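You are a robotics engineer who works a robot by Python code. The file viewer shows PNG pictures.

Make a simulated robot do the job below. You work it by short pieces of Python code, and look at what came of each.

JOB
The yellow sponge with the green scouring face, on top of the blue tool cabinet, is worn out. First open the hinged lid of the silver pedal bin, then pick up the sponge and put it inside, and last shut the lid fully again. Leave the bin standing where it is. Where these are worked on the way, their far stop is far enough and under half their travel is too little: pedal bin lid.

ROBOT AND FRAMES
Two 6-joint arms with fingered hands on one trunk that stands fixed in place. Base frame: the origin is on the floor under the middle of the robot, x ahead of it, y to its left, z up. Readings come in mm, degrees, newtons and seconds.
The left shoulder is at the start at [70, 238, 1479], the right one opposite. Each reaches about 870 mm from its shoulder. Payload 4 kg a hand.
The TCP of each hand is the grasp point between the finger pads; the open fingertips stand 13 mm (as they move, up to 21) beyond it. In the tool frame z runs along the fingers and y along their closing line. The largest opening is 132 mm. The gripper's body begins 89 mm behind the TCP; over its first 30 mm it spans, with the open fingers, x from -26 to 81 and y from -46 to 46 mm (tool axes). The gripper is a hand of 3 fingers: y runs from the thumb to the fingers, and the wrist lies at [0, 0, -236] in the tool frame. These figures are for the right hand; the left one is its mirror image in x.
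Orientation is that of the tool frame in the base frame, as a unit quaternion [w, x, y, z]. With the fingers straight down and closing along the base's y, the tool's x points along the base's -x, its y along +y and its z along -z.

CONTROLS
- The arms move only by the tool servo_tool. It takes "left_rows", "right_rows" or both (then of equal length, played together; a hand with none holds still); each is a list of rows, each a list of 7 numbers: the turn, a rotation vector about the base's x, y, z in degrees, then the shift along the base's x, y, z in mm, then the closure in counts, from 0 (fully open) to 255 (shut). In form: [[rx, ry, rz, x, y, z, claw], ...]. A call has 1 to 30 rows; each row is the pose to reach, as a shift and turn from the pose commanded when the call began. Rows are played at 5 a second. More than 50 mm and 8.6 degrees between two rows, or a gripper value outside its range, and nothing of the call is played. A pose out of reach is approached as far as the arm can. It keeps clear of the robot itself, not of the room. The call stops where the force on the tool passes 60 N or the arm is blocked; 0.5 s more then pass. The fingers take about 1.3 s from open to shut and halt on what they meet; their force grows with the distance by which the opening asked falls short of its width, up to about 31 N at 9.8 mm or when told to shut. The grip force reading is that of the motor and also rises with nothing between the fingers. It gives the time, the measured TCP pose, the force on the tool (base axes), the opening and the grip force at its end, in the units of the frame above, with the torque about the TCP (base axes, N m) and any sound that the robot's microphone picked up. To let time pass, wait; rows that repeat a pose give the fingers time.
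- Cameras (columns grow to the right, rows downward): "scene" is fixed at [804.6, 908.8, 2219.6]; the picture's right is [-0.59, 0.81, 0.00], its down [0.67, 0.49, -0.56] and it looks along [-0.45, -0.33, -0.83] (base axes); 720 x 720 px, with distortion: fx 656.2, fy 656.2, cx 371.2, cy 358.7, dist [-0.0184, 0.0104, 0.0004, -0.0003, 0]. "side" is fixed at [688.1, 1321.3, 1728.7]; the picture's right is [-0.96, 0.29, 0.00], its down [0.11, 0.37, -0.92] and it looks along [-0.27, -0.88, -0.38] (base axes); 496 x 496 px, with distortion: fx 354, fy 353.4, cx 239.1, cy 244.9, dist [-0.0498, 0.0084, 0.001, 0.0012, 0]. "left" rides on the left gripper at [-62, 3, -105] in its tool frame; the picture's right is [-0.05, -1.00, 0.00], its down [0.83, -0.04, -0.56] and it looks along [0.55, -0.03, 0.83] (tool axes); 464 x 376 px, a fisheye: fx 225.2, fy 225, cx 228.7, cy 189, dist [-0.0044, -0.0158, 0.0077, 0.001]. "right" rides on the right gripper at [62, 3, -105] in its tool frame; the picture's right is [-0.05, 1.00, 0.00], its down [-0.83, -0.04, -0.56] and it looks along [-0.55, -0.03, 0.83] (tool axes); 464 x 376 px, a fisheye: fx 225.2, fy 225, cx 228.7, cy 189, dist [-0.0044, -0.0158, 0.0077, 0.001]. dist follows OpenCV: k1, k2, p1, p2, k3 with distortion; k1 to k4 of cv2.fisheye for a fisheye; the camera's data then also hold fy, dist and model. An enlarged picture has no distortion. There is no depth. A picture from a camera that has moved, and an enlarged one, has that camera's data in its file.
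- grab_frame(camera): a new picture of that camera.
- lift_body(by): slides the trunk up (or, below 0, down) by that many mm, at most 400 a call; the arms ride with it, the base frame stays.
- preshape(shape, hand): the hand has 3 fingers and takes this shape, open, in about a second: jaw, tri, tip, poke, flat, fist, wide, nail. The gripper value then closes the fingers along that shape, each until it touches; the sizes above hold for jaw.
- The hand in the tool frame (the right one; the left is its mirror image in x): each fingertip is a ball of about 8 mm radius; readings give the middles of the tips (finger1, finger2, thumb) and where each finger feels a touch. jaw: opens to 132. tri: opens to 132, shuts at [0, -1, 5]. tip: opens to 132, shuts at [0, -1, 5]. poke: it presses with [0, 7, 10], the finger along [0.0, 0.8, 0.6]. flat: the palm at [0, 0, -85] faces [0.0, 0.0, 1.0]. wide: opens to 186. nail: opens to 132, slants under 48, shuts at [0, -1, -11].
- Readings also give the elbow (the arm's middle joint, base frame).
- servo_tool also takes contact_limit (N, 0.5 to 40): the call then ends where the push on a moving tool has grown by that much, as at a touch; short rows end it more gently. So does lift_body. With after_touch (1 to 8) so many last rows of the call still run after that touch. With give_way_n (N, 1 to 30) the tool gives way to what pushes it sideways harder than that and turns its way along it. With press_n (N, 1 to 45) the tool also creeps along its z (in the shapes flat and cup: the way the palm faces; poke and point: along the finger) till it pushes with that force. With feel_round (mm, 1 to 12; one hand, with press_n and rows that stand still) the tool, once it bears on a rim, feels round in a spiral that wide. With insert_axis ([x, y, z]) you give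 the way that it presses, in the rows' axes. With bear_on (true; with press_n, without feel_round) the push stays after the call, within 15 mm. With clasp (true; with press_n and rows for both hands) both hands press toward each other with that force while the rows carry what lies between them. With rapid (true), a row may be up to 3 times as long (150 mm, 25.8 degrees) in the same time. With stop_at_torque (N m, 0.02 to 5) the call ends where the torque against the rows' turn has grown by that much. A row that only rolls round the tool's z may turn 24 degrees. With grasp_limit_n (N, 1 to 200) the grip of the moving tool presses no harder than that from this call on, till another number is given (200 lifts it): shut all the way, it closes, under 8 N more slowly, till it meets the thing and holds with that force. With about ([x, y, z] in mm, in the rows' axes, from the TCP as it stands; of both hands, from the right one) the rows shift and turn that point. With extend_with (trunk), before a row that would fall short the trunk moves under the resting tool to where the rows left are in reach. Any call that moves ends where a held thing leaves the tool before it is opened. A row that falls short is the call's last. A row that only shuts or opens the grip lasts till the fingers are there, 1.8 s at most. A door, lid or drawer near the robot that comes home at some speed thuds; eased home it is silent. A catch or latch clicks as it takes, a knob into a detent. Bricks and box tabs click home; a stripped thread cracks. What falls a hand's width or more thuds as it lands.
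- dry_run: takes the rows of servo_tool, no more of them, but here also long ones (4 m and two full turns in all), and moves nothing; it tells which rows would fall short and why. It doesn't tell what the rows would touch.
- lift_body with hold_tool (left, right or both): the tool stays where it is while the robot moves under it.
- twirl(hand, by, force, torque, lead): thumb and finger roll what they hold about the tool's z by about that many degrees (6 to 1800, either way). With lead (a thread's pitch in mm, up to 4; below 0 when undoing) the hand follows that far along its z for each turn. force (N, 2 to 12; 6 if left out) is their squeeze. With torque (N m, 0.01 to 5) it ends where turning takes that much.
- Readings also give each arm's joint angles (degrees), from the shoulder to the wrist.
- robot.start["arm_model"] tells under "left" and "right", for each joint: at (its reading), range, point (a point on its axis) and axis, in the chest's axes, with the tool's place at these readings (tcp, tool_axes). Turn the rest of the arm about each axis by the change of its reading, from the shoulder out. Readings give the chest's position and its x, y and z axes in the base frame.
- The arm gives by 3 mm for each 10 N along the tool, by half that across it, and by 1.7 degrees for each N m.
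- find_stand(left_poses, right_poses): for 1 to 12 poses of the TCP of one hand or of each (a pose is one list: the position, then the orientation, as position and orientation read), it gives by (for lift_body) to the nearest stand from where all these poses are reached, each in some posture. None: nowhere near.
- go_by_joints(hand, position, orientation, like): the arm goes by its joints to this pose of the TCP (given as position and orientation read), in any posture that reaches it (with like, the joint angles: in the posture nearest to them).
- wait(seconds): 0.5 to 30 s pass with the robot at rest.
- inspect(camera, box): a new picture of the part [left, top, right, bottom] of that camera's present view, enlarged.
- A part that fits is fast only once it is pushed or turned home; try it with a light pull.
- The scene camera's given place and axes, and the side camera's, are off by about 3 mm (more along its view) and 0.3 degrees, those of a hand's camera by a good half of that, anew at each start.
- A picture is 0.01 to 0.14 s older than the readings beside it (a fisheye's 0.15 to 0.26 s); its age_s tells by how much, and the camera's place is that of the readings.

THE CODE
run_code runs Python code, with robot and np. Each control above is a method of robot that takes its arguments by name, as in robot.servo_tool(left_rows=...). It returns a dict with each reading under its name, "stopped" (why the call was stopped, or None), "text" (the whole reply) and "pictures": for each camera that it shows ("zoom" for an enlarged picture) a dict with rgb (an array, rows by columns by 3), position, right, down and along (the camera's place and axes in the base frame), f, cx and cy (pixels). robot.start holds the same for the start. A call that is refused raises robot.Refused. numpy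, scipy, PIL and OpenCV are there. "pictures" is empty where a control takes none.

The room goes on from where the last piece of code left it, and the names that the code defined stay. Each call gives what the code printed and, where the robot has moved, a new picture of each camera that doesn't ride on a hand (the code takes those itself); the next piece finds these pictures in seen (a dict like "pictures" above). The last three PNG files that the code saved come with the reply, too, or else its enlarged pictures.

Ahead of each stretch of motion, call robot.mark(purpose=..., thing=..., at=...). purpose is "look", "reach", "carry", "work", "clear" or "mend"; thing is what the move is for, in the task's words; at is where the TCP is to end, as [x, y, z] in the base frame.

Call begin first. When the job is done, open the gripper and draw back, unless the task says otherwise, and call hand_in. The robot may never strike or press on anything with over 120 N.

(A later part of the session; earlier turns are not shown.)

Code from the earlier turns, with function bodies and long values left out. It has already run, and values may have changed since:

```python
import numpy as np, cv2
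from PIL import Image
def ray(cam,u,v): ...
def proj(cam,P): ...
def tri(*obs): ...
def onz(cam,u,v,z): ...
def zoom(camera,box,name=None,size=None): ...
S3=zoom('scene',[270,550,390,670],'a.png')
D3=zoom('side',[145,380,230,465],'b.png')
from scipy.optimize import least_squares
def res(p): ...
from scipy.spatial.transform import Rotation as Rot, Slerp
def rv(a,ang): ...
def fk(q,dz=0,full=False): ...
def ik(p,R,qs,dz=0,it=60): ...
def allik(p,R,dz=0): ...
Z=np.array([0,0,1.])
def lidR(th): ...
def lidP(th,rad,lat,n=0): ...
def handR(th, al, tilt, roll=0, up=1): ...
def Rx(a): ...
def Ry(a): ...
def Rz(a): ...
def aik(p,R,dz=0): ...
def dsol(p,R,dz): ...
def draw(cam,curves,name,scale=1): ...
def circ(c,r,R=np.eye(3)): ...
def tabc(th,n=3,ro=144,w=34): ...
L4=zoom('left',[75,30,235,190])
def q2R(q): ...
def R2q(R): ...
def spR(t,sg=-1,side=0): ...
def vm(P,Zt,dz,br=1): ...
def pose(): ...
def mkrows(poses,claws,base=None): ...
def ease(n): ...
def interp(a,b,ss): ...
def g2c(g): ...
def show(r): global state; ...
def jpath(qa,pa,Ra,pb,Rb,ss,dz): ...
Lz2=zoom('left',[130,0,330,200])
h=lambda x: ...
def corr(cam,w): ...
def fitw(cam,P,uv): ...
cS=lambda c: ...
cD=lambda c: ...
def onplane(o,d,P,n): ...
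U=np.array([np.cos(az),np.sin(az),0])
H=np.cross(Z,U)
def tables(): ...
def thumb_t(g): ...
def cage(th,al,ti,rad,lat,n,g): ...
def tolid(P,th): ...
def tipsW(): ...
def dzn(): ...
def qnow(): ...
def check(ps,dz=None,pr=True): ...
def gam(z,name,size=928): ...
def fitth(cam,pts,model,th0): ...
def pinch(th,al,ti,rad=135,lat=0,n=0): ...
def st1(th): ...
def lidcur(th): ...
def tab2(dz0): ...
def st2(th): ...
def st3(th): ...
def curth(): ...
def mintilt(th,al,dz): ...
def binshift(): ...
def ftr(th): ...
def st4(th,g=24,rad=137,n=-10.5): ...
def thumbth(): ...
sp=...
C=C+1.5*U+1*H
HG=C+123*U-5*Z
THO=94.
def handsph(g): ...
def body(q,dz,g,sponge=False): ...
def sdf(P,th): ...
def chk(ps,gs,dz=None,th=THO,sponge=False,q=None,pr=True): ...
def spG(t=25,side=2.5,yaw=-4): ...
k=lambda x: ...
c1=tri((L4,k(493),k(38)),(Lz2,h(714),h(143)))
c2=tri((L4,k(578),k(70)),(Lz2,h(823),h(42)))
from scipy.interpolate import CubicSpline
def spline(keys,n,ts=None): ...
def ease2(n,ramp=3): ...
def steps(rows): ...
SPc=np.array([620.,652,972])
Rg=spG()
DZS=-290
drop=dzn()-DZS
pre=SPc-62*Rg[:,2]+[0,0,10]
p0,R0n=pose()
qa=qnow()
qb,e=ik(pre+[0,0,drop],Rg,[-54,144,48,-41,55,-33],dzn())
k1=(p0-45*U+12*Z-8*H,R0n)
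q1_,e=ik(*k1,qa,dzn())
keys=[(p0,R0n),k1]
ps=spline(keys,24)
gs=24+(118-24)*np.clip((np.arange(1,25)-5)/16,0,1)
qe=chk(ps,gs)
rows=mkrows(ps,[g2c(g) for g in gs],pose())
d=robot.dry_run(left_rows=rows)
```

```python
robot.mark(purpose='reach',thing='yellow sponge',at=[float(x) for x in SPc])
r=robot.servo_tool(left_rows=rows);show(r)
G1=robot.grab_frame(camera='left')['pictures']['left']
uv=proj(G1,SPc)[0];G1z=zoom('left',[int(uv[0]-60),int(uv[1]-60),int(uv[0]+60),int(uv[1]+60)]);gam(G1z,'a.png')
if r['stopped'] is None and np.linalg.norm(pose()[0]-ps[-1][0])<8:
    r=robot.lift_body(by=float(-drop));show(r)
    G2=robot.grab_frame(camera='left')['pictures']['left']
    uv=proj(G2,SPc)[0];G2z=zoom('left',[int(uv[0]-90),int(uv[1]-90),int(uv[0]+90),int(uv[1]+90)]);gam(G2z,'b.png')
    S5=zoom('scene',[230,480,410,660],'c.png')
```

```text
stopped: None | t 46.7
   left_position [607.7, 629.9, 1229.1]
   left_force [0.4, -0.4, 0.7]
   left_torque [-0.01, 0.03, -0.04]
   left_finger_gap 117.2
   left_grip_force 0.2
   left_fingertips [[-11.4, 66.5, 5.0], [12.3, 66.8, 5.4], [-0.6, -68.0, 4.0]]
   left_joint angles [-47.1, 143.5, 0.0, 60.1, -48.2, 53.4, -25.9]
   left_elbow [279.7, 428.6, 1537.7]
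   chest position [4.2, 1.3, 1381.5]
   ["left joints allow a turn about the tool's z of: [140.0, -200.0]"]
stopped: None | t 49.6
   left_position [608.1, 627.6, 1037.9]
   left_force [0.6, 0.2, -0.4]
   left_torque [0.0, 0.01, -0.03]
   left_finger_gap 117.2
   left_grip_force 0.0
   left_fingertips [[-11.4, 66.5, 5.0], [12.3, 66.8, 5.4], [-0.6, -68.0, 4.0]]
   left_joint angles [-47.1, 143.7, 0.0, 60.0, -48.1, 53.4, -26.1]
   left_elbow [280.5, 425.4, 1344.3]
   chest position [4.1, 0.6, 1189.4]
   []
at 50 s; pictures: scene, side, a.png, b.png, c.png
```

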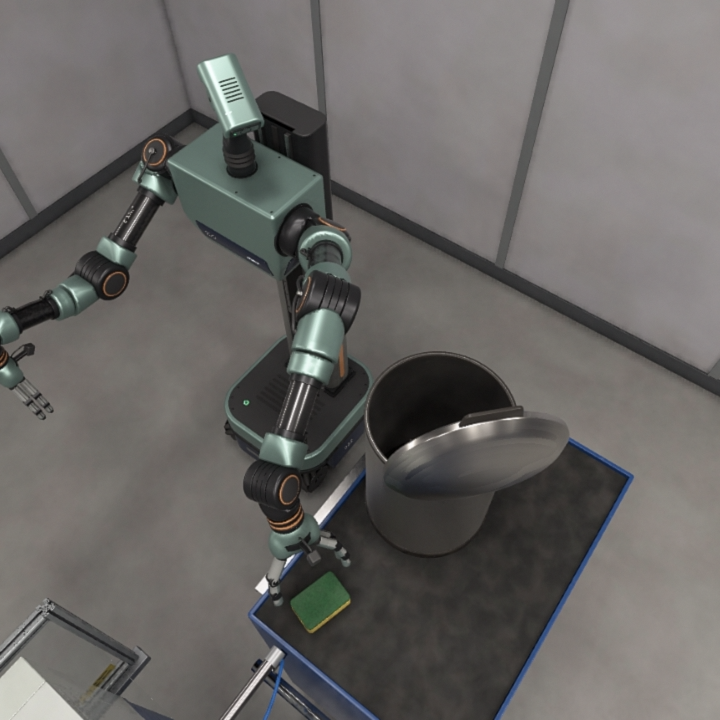

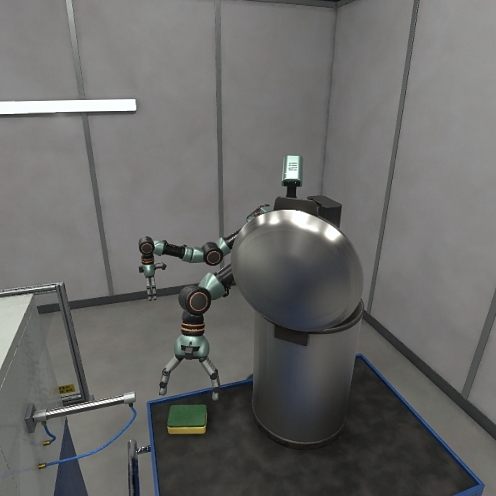

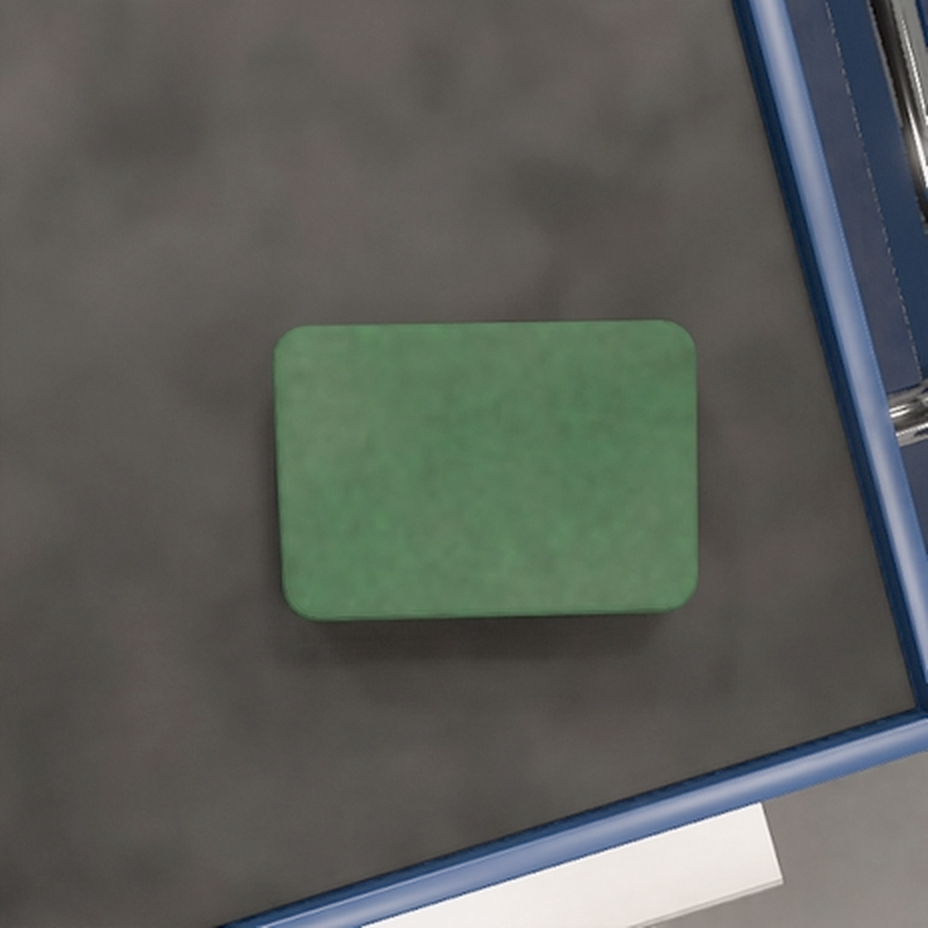

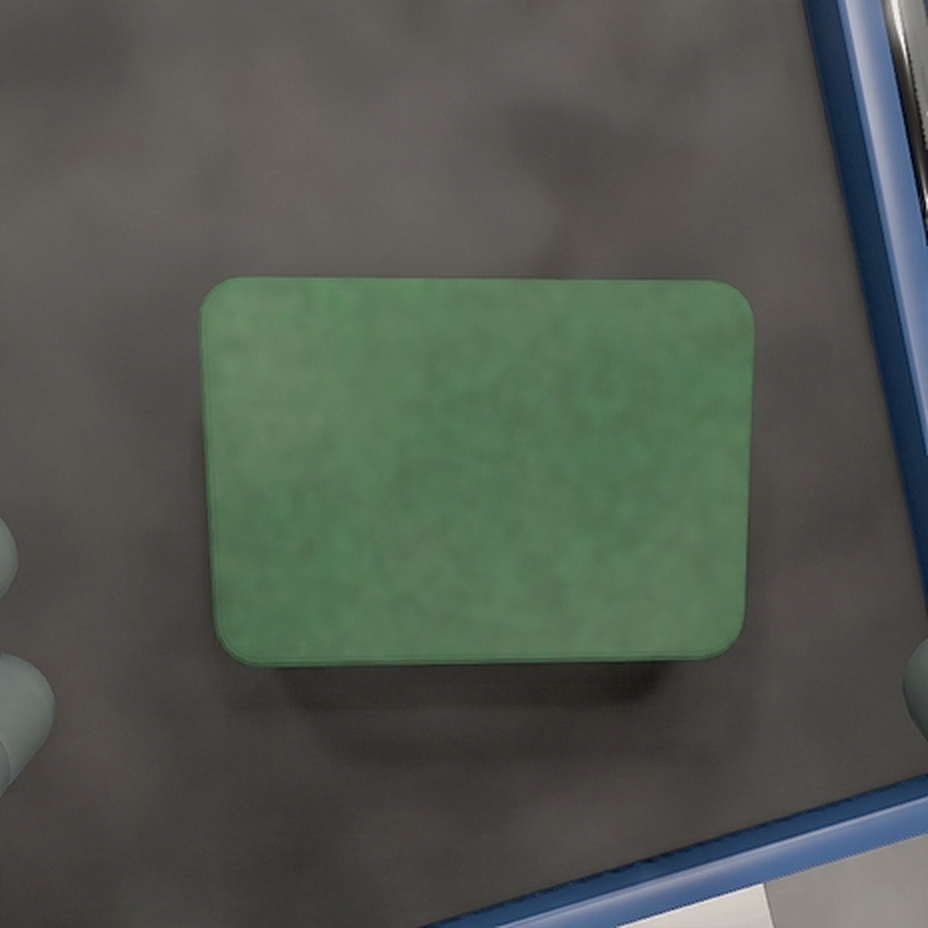

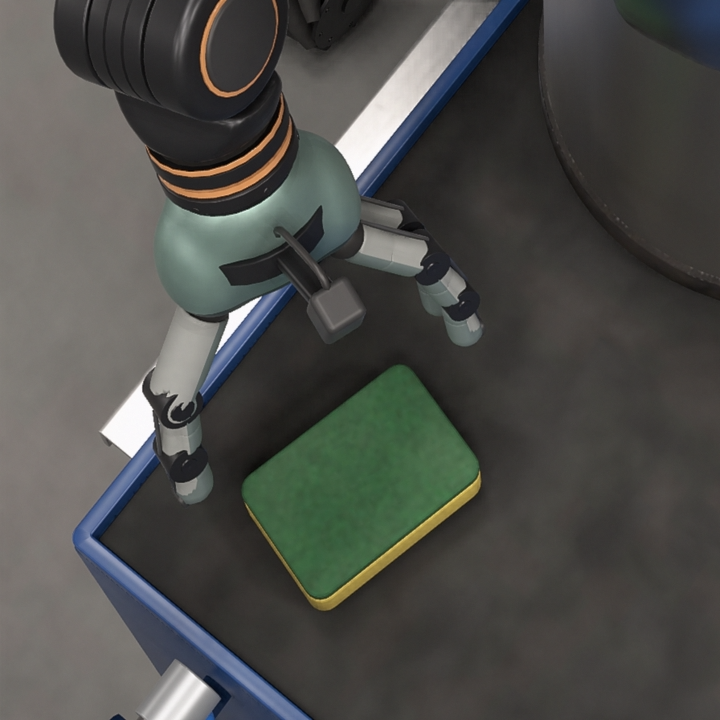

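```python
ca=[(272,326),(696,320),(698,610),(284,622)];cb=[(197,276),(756,281),(745,660),(218,667)]
cs=[tri((G1z,h(a[0]),h(a[1])),(G2z,h(b[0]),h(b[1]))) for a,b in zip(ca,cb)]
print(cs)
def rect(p_):
    a=np.array([np.cos(p_[3]),np.sin(p_[3]),0]);b=np.cross(Z,a);c=p_[:3]
    return np.array([c-a*p_[4]+b*p_[5],c+a*p_[4]+b*p_[5],c+a*p_[4]-b*p_[5],c-a*p_[4]-b*p_[5]])
rr=least_squares(lambda p_:np.r_[(proj(G1z,rect(p_))-h(np.array(ca))).ravel(),(proj(G2z,rect(p_))-h(np.array(cb))).ravel()],[620,652,988,-0.26,46,31])
print(rr.x,np.degrees(rr.x[3]),np.abs(rr.fun).max())
D5=zoom('side',[140,350,240,450],'a.png')
print(tipsW(),proj(D5,tipsW()),proj(S5,tipsW()))
# how deep can the hand go in the bin
for dz in (-100,-40,10):
    for zt in (1200,1150,1100,1070,1040):
        best=None
        for tx in range(-12,13,4):
            for ty in range(-12,13,4):
                z=np.array([np.tan(np.radians(tx)),np.tan(np.radians(ty)),-1]);z/=np.linalg.norm(z)
                p=np.array([C[0],C[1],zt])+z*[1,1,0]*110
                m=float(vm(p,z,dz))
                if best is None or m>best[0]: best=(round(m,1),tx,ty)
        print(dz,zt,best,'vertical',round(float(vm(np.array([C[0],C[1],zt]),-Z,dz)),1))
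```

```text
[(array([588.2, 700.4, 997.8]), [0.2, 0.2]), (array([679.1, 677.4, 988.3]), [0.1, 0.1]), (array([662.2, 614.3, 987.6]), [0.8, 0.8]), (array([ 572. ,  640.2, 1002.3]), [0.6, 0.6])]
[624.1 658.4 991.8  -0.3  47.   32.2] -15.569644896669201 2.025093154964509
[[ 549.5  661.3 1035.2]
 [ 542.6  641.1 1024.9]
 [ 673.1  607.2 1037.5]] [[369.  225.6]
 [373.3 209. ]
 [118.4 199.8]] [[455.  324. ]
 [430.  292.4]
 [184.4 478.2]]
-100 1200 (-99.0, -12, -12) vertical -99.0
-100 1150 (-99.0, -12, -12) vertical -99.0
-100 1100 (-99.0, -12, -12) vertical -99.0
-100 1070 (-99.0, -12, -12) vertical -99.0
-100 1040 (3.6, -12, -12) vertical -99.0
-40 1200 (-99.0, -12, -12) vertical -99.0
-40 1150 (-99.0, -12, -12) vertical -99.0
-40 1100 (3.6, -12, -12) vertical -99.0
-40 1070 (10.6, -12, -12) vertical -99.0
-40 1040 (10.6, -8, -8) vertical -99.0
10 1200 (-99.0, -12, -12) vertical -99.0
10 1150 (3.6, -12, -12) vertical -99.0
10 1100 (10.4, -8, -12) vertical -99.0
10 1070 (9.9, -8, 4) vertical 1.0
10 1040 (7.7, 4, 4) vertical 1.4
at 50 s; pictures: a.png
```

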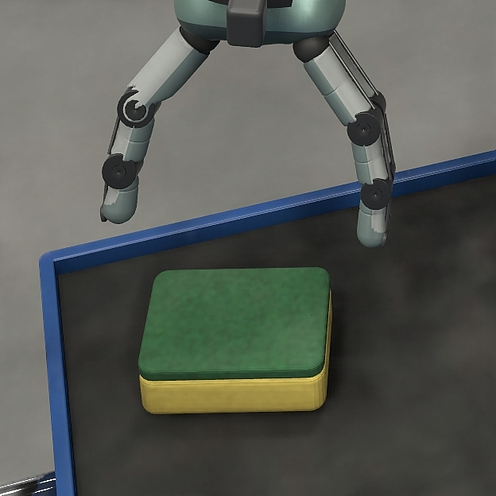

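```python
Rg=spG(25,2.5,-3.5);tc=np.array([624.1,658.4,979.5]);pg=tc-Rg@np.array([0,-0.5,4.7])
ps=interp(pose(),(pg,Rg),ease(6));qe=chk(ps,[117]*6)
print([pg+Rg@np.array(v) for v in ((-12,55,5),(12,55,5),(0,-56,4))])
rows=mkrows(ps,[g2c(118)]*5+[g2c(114)],pose())
d=robot.dry_run(left_rows=rows);print(d['text'])
if d['text'].startswith('every row'):
    robot.mark(purpose='reach',thing='yellow sponge',at=[float(x) for x in pg])
    r=robot.servo_tool(left_rows=rows);show(r);print(r.get('left_touch'),tipsW())
    if r['stopped'] is None and r.get('left_touch') is None and np.linalg.norm(pose()[0]-pg)<4:
        r=robot.servo_tool(left_rows=[[0,0,0,0,0,0,255]],grasp_limit_n=9);show(r);print(r.get('left_touch'),tipsW())
    Image.fromarray(robot.grab_frame(camera='left')['pictures']['left']['rgb']).resize((928,752),Image.LANCZOS).save('a.png')
    zoom('side',[140,365,240,465],'b.png')
```

```text
[ 609.8  631.  1031.6] [-49.4 143.8  57.9 -46.5  52.8 -27.3] 0.0 {'bin': 44, 'lid': 160, 'tab': 321, 'cab': 50}
[ 612.4  636.1 1022.1] [-51.5 143.8  56.1 -45.3  52.2 -28.1] 0.0 {'bin': 43, 'lid': 162, 'tab': 324, 'cab': 40}
[ 615.5  642.2 1010.8] [-54.2 143.9  53.7 -43.7  51.5 -29.3] 0.0 {'bin': 42, 'lid': 166, 'tab': 328, 'cab': 29}
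[618.5 648.2 999.5] [-57.  143.9  51.1 -41.8  51.  -30.6] 0.0 {'bin': 42, 'lid': 169, 'tab': 333, 'cab': 18}
[621.1 653.3 990.1] [-59.5 144.   48.6 -40.   50.6 -31.8] 0.0 {'bin': 43, 'lid': 173, 'tab': 338, 'cab': 8}
[622.8 656.7 983.7] [-61.2 144.1  46.8 -38.6  50.5 -32.6] 0.0 {'bin': 43, 'lid': 176, 'tab': 342, 'cab': 2}
[array([574.8, 686.5, 981.9]), array([568.3, 665.7, 971.7]), array([676.6, 640.5, 982.6])]
every row is in reach
left fingertips at the last pose, as now bent (base frame): [[564.0, 691.0, 980.0], [558.0, 671.0, 970.0], [689.0, 638.0, 981.0]]
stopped: None | t 51.3
   left_position [622.9, 656.5, 982.3]
   left_force [0.6, 0.1, 0.0]
   left_torque [0.0, 0.03, 0.0]
   left_finger_gap 115.6
   left_grip_force 0.0
   left_fingertips [[-12.3, 63.4, 5.9], [12.5, 63.2, 5.8], [0.0, -62.4, 6.1]]
   left_joint angles [-60.3, 144.0, 0.0, 47.9, -39.7, 50.5, -32.1]
   left_elbow [310.6, 427.4, 1290.8]
   chest position [4.5, 0.8, 1189.4]
   ["left joints allow a turn about the tool's z of: [140.0, -200.0]"]
None [[567.2 689.6 979.7]
 [560.6 668.1 969.3]
 [683.  639.  979.2]]
stopped: None | t 52.9
   left_position [622.7, 656.5, 982.3]
   left_force [-0.5, 0.8, 0.2]
   left_torque [0.04, -0.01, -0.01]
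   left_finger_gap 83.6
   left_grip_force 0.1
   left_fingertips [[-12.4, 47.6, 4.9], [12.4, 48.2, 5.1], [0.1, -53.4, 3.9]]
   left_joint angles [-60.3, 144.0, 0.0, 48.0, -39.7, 50.4, -32.0]
   left_elbow [310.6, 427.4, 1290.8]
   chest position [4.4, 0.8, 1189.4]
   ["left joints allow a turn about the tool's z of: [140.0, -200.0]"]
None [[581.9 684.3 981.3]
 [574.5 663.2 970.6]
 [673.9 640.9 980.7]]
at 53 s; pictures: scene, side, a.png, b.png
```

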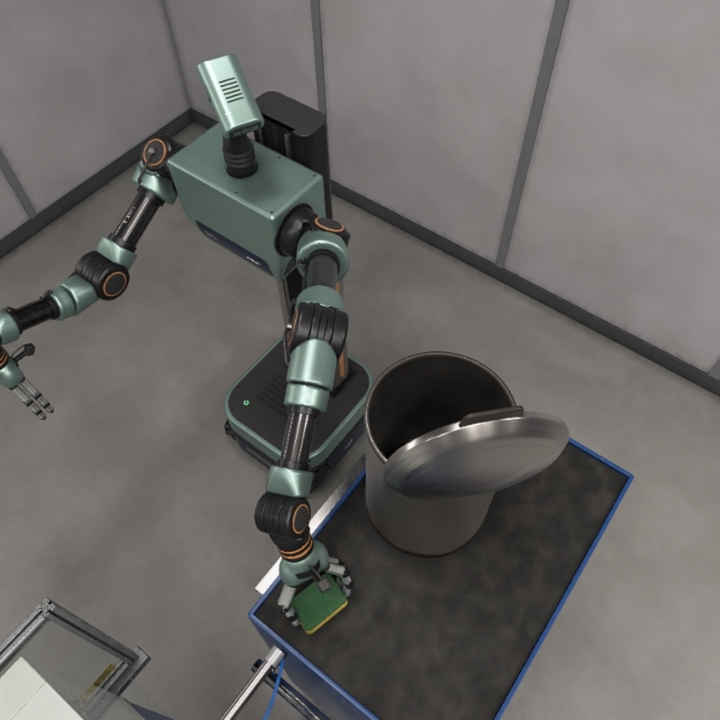

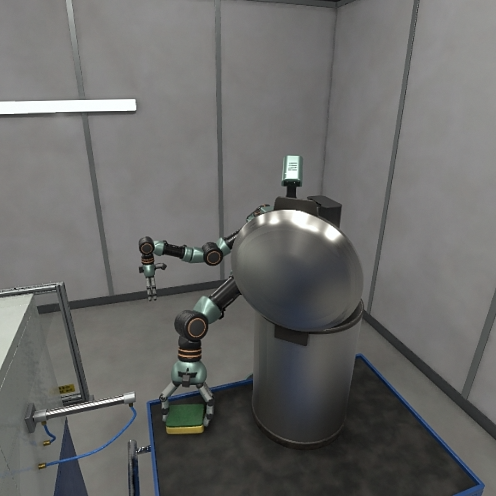

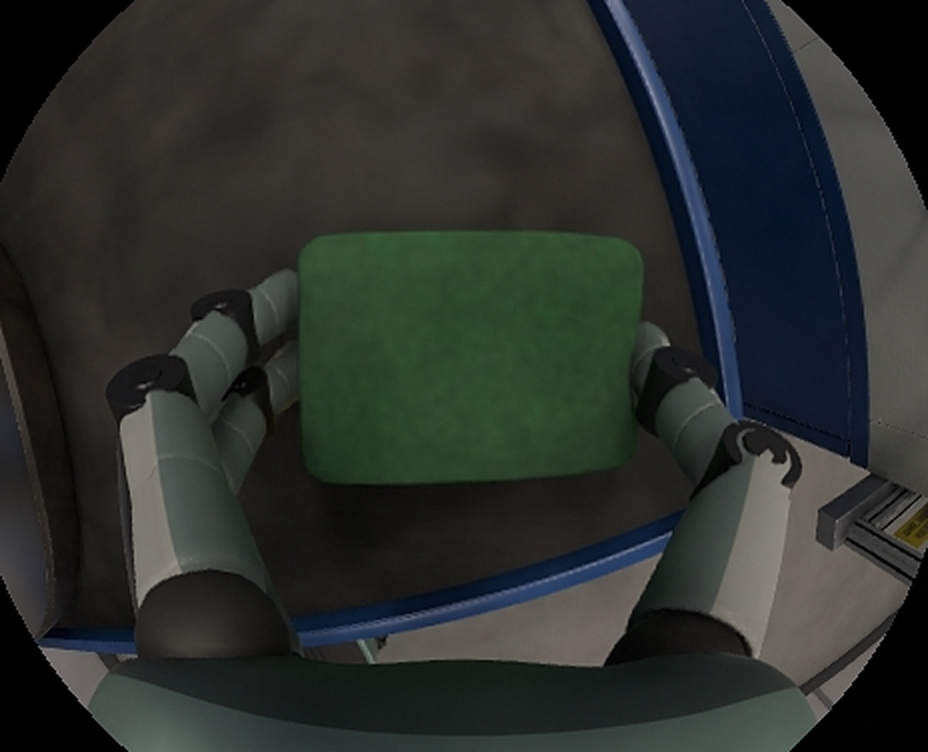

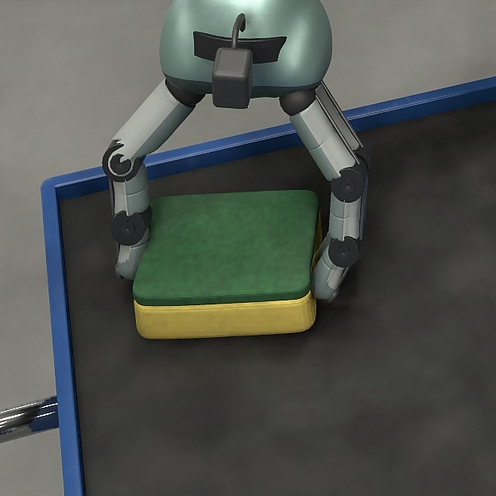

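```python
def toolR(pitch,zaz,yaz):
    z=np.array([np.cos(np.radians(pitch))*np.cos(np.radians(zaz)),np.cos(np.radians(pitch))*np.sin(np.radians(zaz)),-np.sin(np.radians(pitch))])
    y=np.array([np.cos(np.radians(yaz)),np.sin(np.radians(yaz)),0]);y=y-z*(y@z);y/=np.linalg.norm(y)
    return np.c_[np.cross(y,z),y,z]
p0,R0n=pose()
pl=p0+[-3,-3,45]
ps=interp((p0,R0n),(pl,R0n),ease(4));qe=chk(ps,[84]*4)
rows=mkrows(ps,[255]*4,pose())
d=robot.dry_run(left_rows=rows);print(d['text'])
robot.mark(purpose='carry',thing='yellow sponge',at=[333.,693.,1190.])
r=robot.servo_tool(left_rows=rows,grasp_limit_n=9);show(r);print(r.get('left_touch'))
Image.fromarray(robot.grab_frame(camera='left')['pictures']['left']['rgb']).resize((928,752),Image.LANCZOS).save('a.png')
zoom('side',[140,355,240,455],'b.png')
```

```text
[622.1 655.9 991.2] [-60.4 144.2  46.8 -38.9  51.5 -33. ] 0.0 {'bin': 44, 'lid': 172, 'tab': 339, 'cab': 10}
[ 621.2  655.  1004.8] [-58.7 144.2  47.2 -39.6  52.8 -33. ] 0.0 {'bin': 43, 'lid': 164, 'tab': 334, 'cab': 24}
[ 620.3  654.1 1018.4] [-57.  144.3  47.5 -40.1  54.1 -33.2] 0.0 {'bin': 43, 'lid': 156, 'tab': 328, 'cab': 37}
[ 619.7  653.5 1027.3] [-56.  144.3  47.5 -40.4  55.  -33.3] 0.0 {'bin': 42, 'lid': 151, 'tab': 323, 'cab': 46}
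every row is in reach
left fingertips at the last pose, as now bent (base frame): [[579.0, 682.0, 1026.0], [573.0, 662.0, 1016.0], [672.0, 640.0, 1026.0]]
stopped: None | t 55.0
   left_position [620.1, 654.6, 1026.8]
   left_force [-0.5, 0.2, -0.2]
   left_torque [0.0, 0.01, 0.0]
   left_finger_gap 54.2
   left_grip_force 9.5
   left_fingertips [[-12.1, 32.4, 5.7], [12.1, 34.8, 5.2], [0.4, -36.1, 4.6]]
   left_joint angles [-55.1, 144.1, 0.0, 48.4, -41.2, 54.8, -32.9]
   left_elbow [300.7, 424.6, 1311.1]
   chest position [4.5, 0.8, 1189.4]
   ["left joints allow a turn about the tool's z of: [140.0, -200.0]"]
None
at 55 s; pictures: scene, side, a.png, b.png
```

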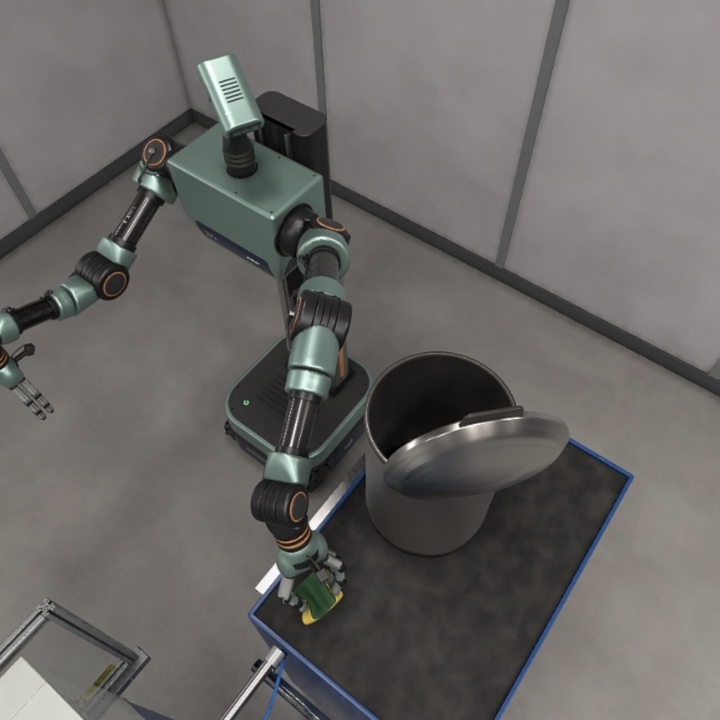

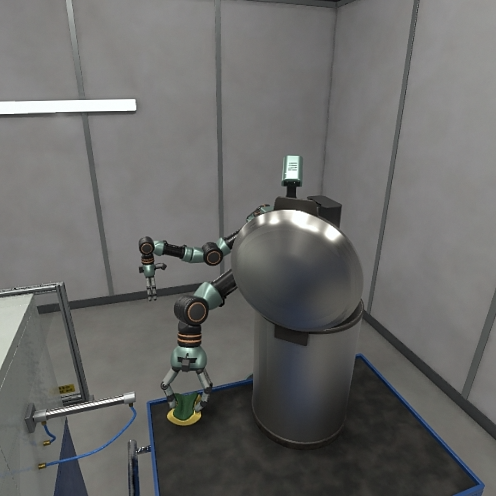

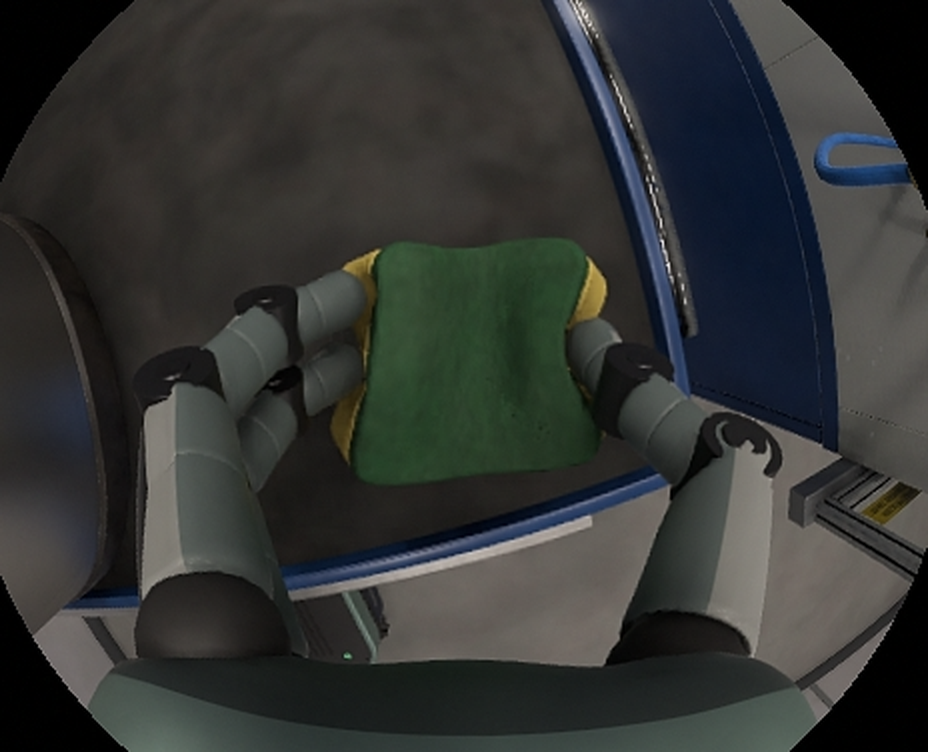

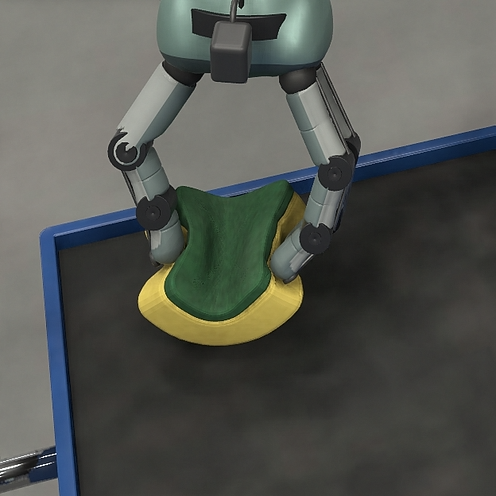

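```python
def body(q,dz,g,sponge=False):
    p,R,pts,axs=fk(q,dz,True);S=handsph(g)
    if sponge: S=np.vstack([S,[(x,y,15,30) for x in (-18,18) for y in (-22,0,22)]])
    P=[S[:,:3]@R.T+p];r_=[S[:,3]]
    for a,b,rr in ((pts[1],pts[2],50),(pts[2],pts[3],60),(pts[3],pts[4],48)):
        P.append(a+(b-a)*np.linspace(0,1,8)[:,None]);r_.append(np.full(8,rr))
    return np.vstack(P),np.concatenate(r_)
p0,R0n=pose();print(C)
keys=[(p0,R0n),
      (np.array([598,632,1160.]),toolR(62,70,152)),
      (np.array([545,610,1310.]),toolR(55,68,138)),
      (np.array([440,622,1398.]),toolR(52,68,120)),
      (np.array([352,668,1385.]),toolR(62,66,106)),
      (np.array([326,688,1295.]),toolR(79,62,100)),
      (np.array([322,688,1200.]),toolR(90,60,98))]
ps=spline(keys,30);qe=chk(ps,[54]*30,sponge=True)
rows=mkrows(ps,[g2c(52)]*30,pose());print(steps(rows))
print(robot.dry_run(left_rows=rows)['text'])
```

```text
[ 331.3  695.3 1311. ]
[ 618.8  653.1 1035.7] [-55.2 144.5  47.5 -40.8  56.  -33.9] 0.0 {'bin': 43, 'lid': 148, 'tab': 321, 'cab': 23}
[ 616.1  650.1 1053.4] [-52.6 144.7  48.7 -42.3  57.5 -34.4] 0.0 {'bin': 45, 'lid': 142, 'tab': 312, 'cab': 41}
[ 612.   645.6 1080. ] [-49.1 145.2  50.1 -44.2  59.8 -35.6] 0.0 {'bin': 52, 'lid': 134, 'tab': 297, 'cab': 68}
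[ 607.   640.4 1110.9] [-45.3 145.9  51.3 -45.9  62.6 -37.2] 0.0 {'bin': 63, 'lid': 128, 'tab': 280, 'cab': 98}
[ 601.5  635.2 1141.6] [-41.7 146.7  52.2 -47.3  65.1 -39. ] 0.0 {'bin': 76, 'lid': 126, 'tab': 266, 'cab': 129}
[ 595.5  629.9 1172.2] [-38.3 147.   53.1 -48.7  67.5 -40.9] 5.3 {'bin': 83, 'lid': 118, 'tab': 251, 'cab': 156}
[ 588.6  624.7 1202.4] [-34.7 147.   54.2 -50.   69.5 -42.7] 13.3 {'bin': 73, 'lid': 103, 'tab': 238, 'cab': 180}
[ 580.3  619.8 1231.9] [-31.2 147.   55.4 -51.4  71.2 -44.5] 20.7 {'bin': 63, 'lid': 89, 'tab': 226, 'cab': 204}
[ 570.3  615.6 1260.3] [-27.6 147.   56.8 -52.8  72.8 -46.5] 27.1 {'bin': 53, 'lid': 78, 'tab': 217, 'cab': 228}
[ 558.   612.1 1287.5] [-23.8 147.   58.3 -54.4  74.3 -48.7] 31.8 {'bin': 41, 'lid': 70, 'tab': 209, 'cab': 250}
[ 543.   609.8 1313. ] [-20.  147.   60.  -56.   75.9 -51.1] 34.7 {'bin': 32, 'lid': 67, 'tab': 193, 'cab': 273}
[ 525.1  608.8 1336.5] [-16.  147.   61.8 -57.8  77.6 -53.9] 35.1 {'bin': 18, 'lid': 49, 'tab': 179, 'cab': 294}
[ 504.9  609.3 1357.4] [-11.9 147.   63.7 -59.6  79.3 -57.1] 33.0 {'bin': 2, 'lid': 35, 'tab': 168, 'cab': 315}
[ 483.1  611.7 1375.1] [ -7.9 147.   65.2 -61.5  81.2 -61. ] 27.8 {'bin': 3, 'lid': 30, 'tab': 161, 'cab': 321}
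[ 460.5  616.1 1389.1] [ -4.1 147.   66.5 -63.1  83.3 -65.4] 19.3 {'bin': 18, 'lid': 37, 'tab': 157, 'cab': 321}
[ 437.7  622.8 1398.8] [ -0.5 147.   67.2 -64.7  85.5 -70.5] 7.2 {'bin': 30, 'lid': 50, 'tab': 156, 'cab': 321}
[ 415.5  631.7 1403.7] [  2.7 146.   67.4 -66.   87.9 -76.1] 0.0 {'bin': 39, 'lid': 61, 'tab': 150, 'cab': 321}
[ 394.6  642.  1404.1] [  5.3 143.8  66.9 -67.1  90.5 -82.1] 0.0 {'bin': 42, 'lid': 67, 'tab': 144, 'cab': 321}
[ 375.8  652.6 1400. ] [  7.4 141.4  65.9 -68.   93.1 -88. ] 0.0 {'bin': 48, 'lid': 70, 'tab': 136, 'cab': 321}
[ 359.8  662.7 1391.7] [  8.9 139.   64.5 -68.7  95.8 -93.6] 0.0 {'bin': 53, 'lid': 72, 'tab': 130, 'cab': 321}
[ 347.3  671.3 1379.4] [  9.7 136.6  63.  -69.   98.4 -98.4] 0.0 {'bin': 53, 'lid': 73, 'tab': 126, 'cab': 320}
[ 338.4  677.9 1363.5] [   9.9  134.1   61.6  -69.   100.8 -102.3] 0.0 {'bin': 52, 'lid': 73, 'tab': 124, 'cab': 318}
[ 332.4  682.6 1344.4] [   9.9  131.6   60.5  -69.   102.9 -105.3] 0.0 {'bin': 50, 'lid': 72, 'tab': 127, 'cab': 316}
[ 328.6  685.9 1322.7] [   9.7  128.9   59.9  -69.   104.7 -107.4] 0.0 {'bin': 50, 'lid': 70, 'tab': 135, 'cab': 310}
[ 326.3  687.8 1298.9] [   9.7  126.    60.   -69.4  106.3 -108.6] 0.0 {'bin': 43, 'lid': 72, 'tab': 135, 'cab': 288}
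[ 324.7  688.7 1273.5] [  10.2  122.7   60.7  -70.3  107.6 -108.9] 0.0 {'bin': 37, 'lid': 70, 'tab': 126, 'cab': 264}
[ 323.5  688.8 1246.9] [  10.9  119.1   61.9  -71.8  108.9 -108.7] 0.0 {'bin': 38, 'lid': 63, 'tab': 122, 'cab': 239}
[ 322.7  688.5 1223.6] [  11.8  115.8   62.9  -73.5  110.  -108.3] 0.0 {'bin': 39, 'lid': 57, 'tab': 123, 'cab': 217}
[ 322.2  688.2 1207.9] [  12.4  113.5   63.5  -74.7  110.8 -108.1] 0.0 {'bin': 32, 'lid': 54, 'tab': 125, 'cab': 202}
[ 322.  688. 1200.] [  12.7  112.4   63.8  -75.4  111.2 -108. ] 0.0 {'bin': 29, 'lid': 52, 'tab': 127, 'cab': 194}
(np.float64(31.750782215883117), np.float64(4.445169407018613))
left hand would fall short: row 6, 7, 8, 9, 10, 11, 12, 13, 14, 15, 16 (row 6: joint 2 at its end (1 is at the shoulder); short by 11.0 mm and 1.0 degrees; another posture of the arm reaches the last pose; with extend_with the robot looks for a place from which the rows are in reach)
left fingertips at the last pose, as now bent (base frame): [[332.0, 706.0, 1196.0], [308.0, 705.0, 1196.0], [325.0, 670.0, 1199.0]]
at 57 s; pictures: scene, side
```

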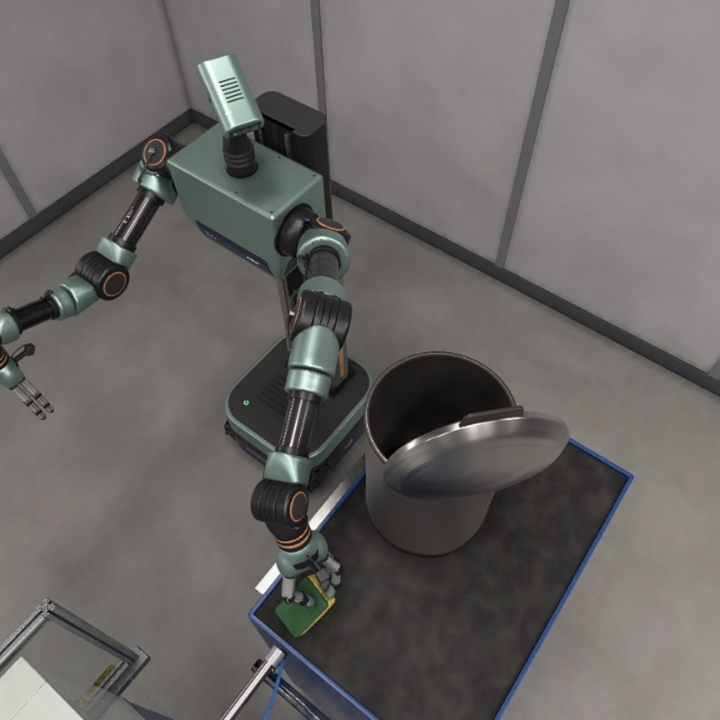

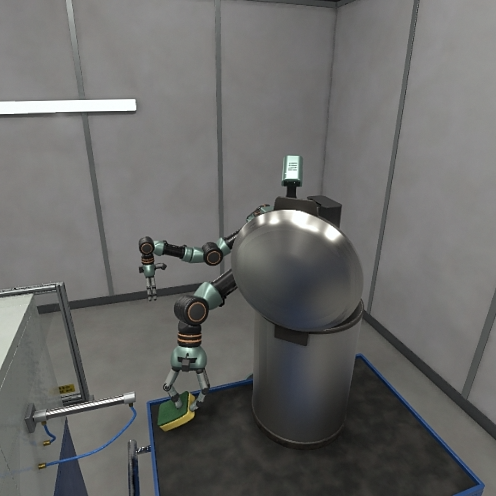

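```python
Image.fromarray(robot.grab_frame(camera='left')['pictures']['left']['rgb']).resize((928,752),Image.LANCZOS).save('a.png')
z=zoom('side',[140,355,240,455]);gam(z,'b.png')
z=zoom('scene',[250,540,370,660]);gam(z,'c.png')
print({k_:v for k_,v in d.items() if k_ not in('pictures',)})
```

```text
{'stopped': None, 'text': 'every row is in reach\nleft fingertips at the last pose, as now bent (base frame): [[579.0, 682.0, 1026.0], [573.0, 662.0, 1016.0], [672.0, 640.0, 1026.0]]', 'every row is in reach': '', 'left fingertips at the last pose, as now bent (base frame)': [[579.0, 682.0, 1026.0], [573.0, 662.0, 1016.0], [672.0, 640.0, 1026.0]]}
at 57 s; pictures: a.png, b.png, c.png
```

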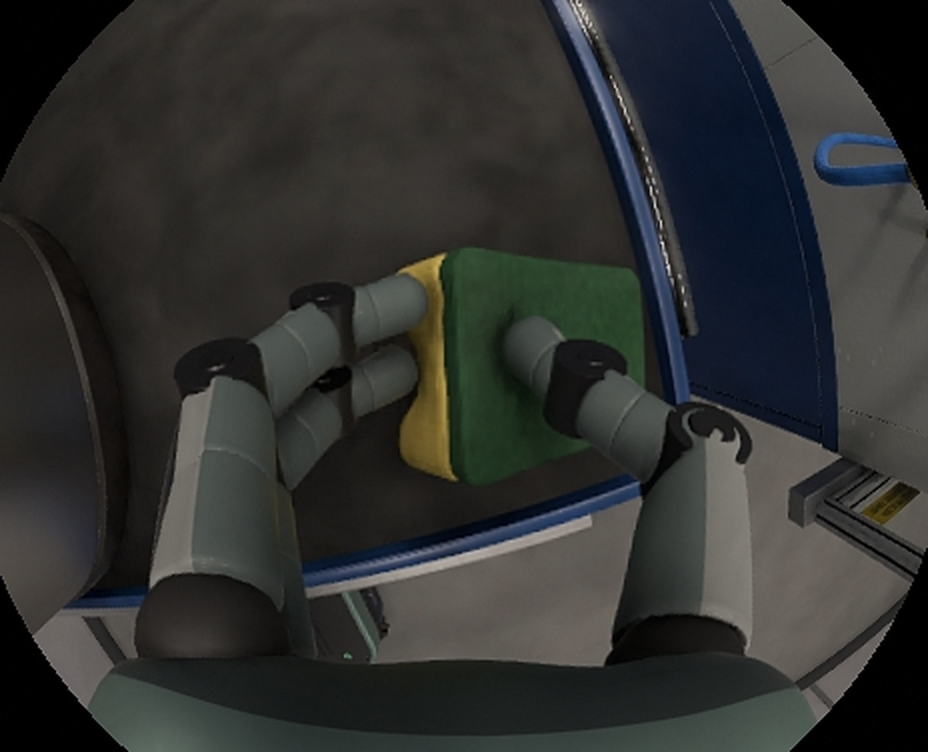

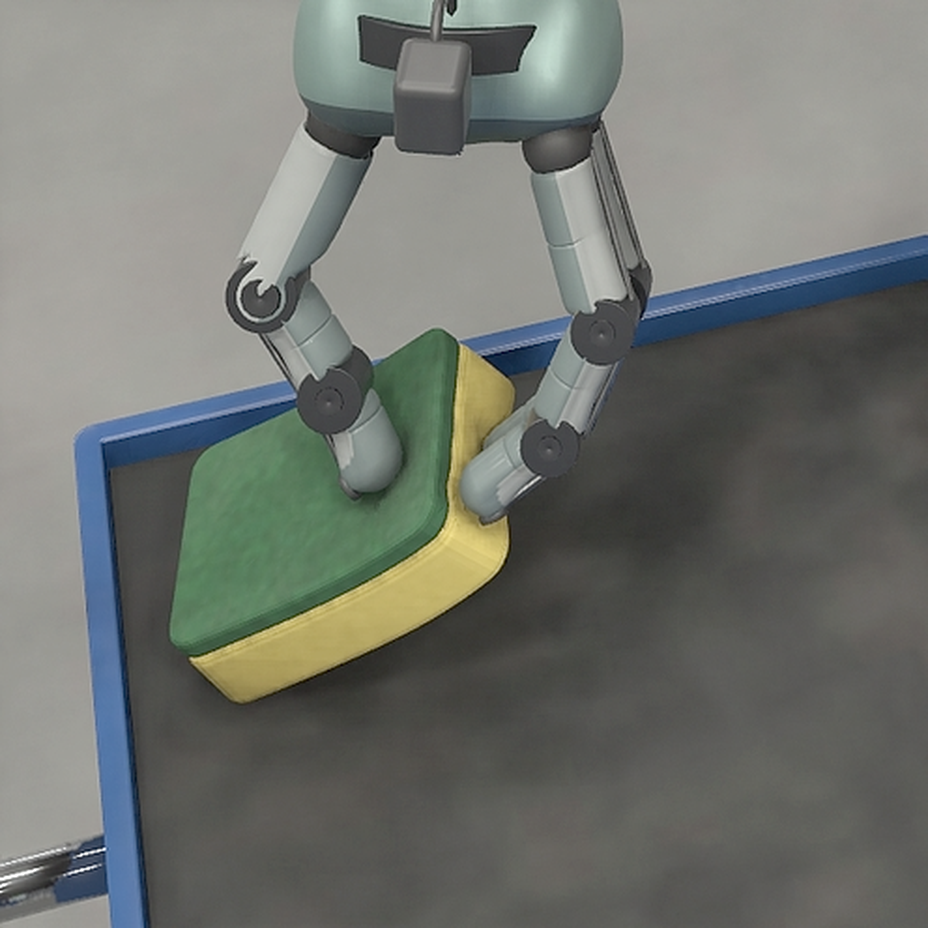

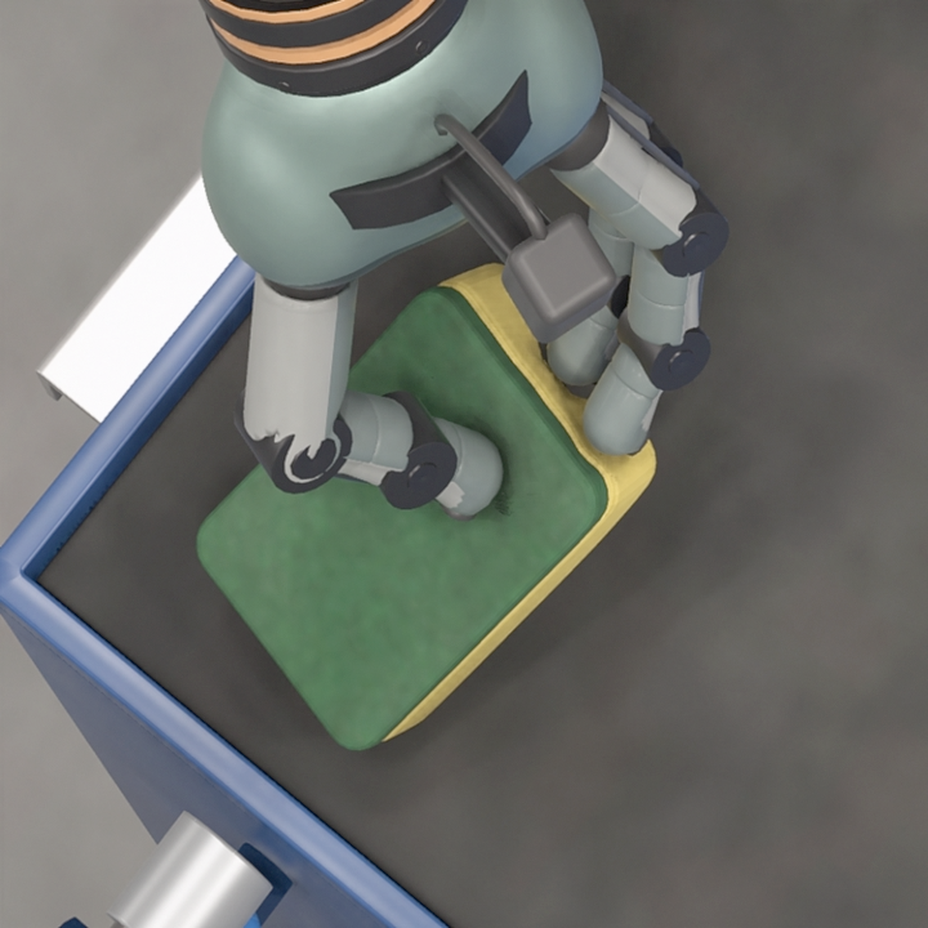

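```python
Dz=zoom('side',[140,355,240,455]);Sz=zoom('scene',[250,540,370,660])
fs=lambda x:(x+0.5)*720/928-0.5;fd=lambda x:(x+0.5)*496/928-0.5
for n,a,b in (('-x -y top',(440,283),(445,322)),('-x +y top',(610,505),(445,530)),('+x +y top',(355,757),(168,648)),('+x -y top',(190,542),(195,455))):
    print(n,tri((Sz,fs(a[0]),fs(a[1])),(Dz,fd(b[0]),fd(b[1]))))
print('low corner on z=960',onz(Dz,fd(240),fd(704),960))
d=robot.dry_run(left_rows=[[0,0,0,0,0,0,255]]);print(d['text'])
```

```text
-x -y top (array([ 611.7,  626.1, 1040.3]), [0.8, 0.8])
-x +y top (array([ 623.7,  685.4, 1026.9]), [0.6, 0.6])
+x +y top (array([697.1, 665.3, 986.9]), [0.8, 0.8])
+x -y top (array([683.9, 604.9, 990.8]), [0.7, 0.7])
low corner on z=960 [680.7 665.9 960. ]
every row is in reach
left fingertips at the last pose, as now bent (base frame): [[609.0, 672.0, 1028.0], [600.0, 652.0, 1018.0], [639.0, 650.0, 1026.0]]
at 57 s; pictures: scene, side, 154_zoom.png, 155_zoom.png
```

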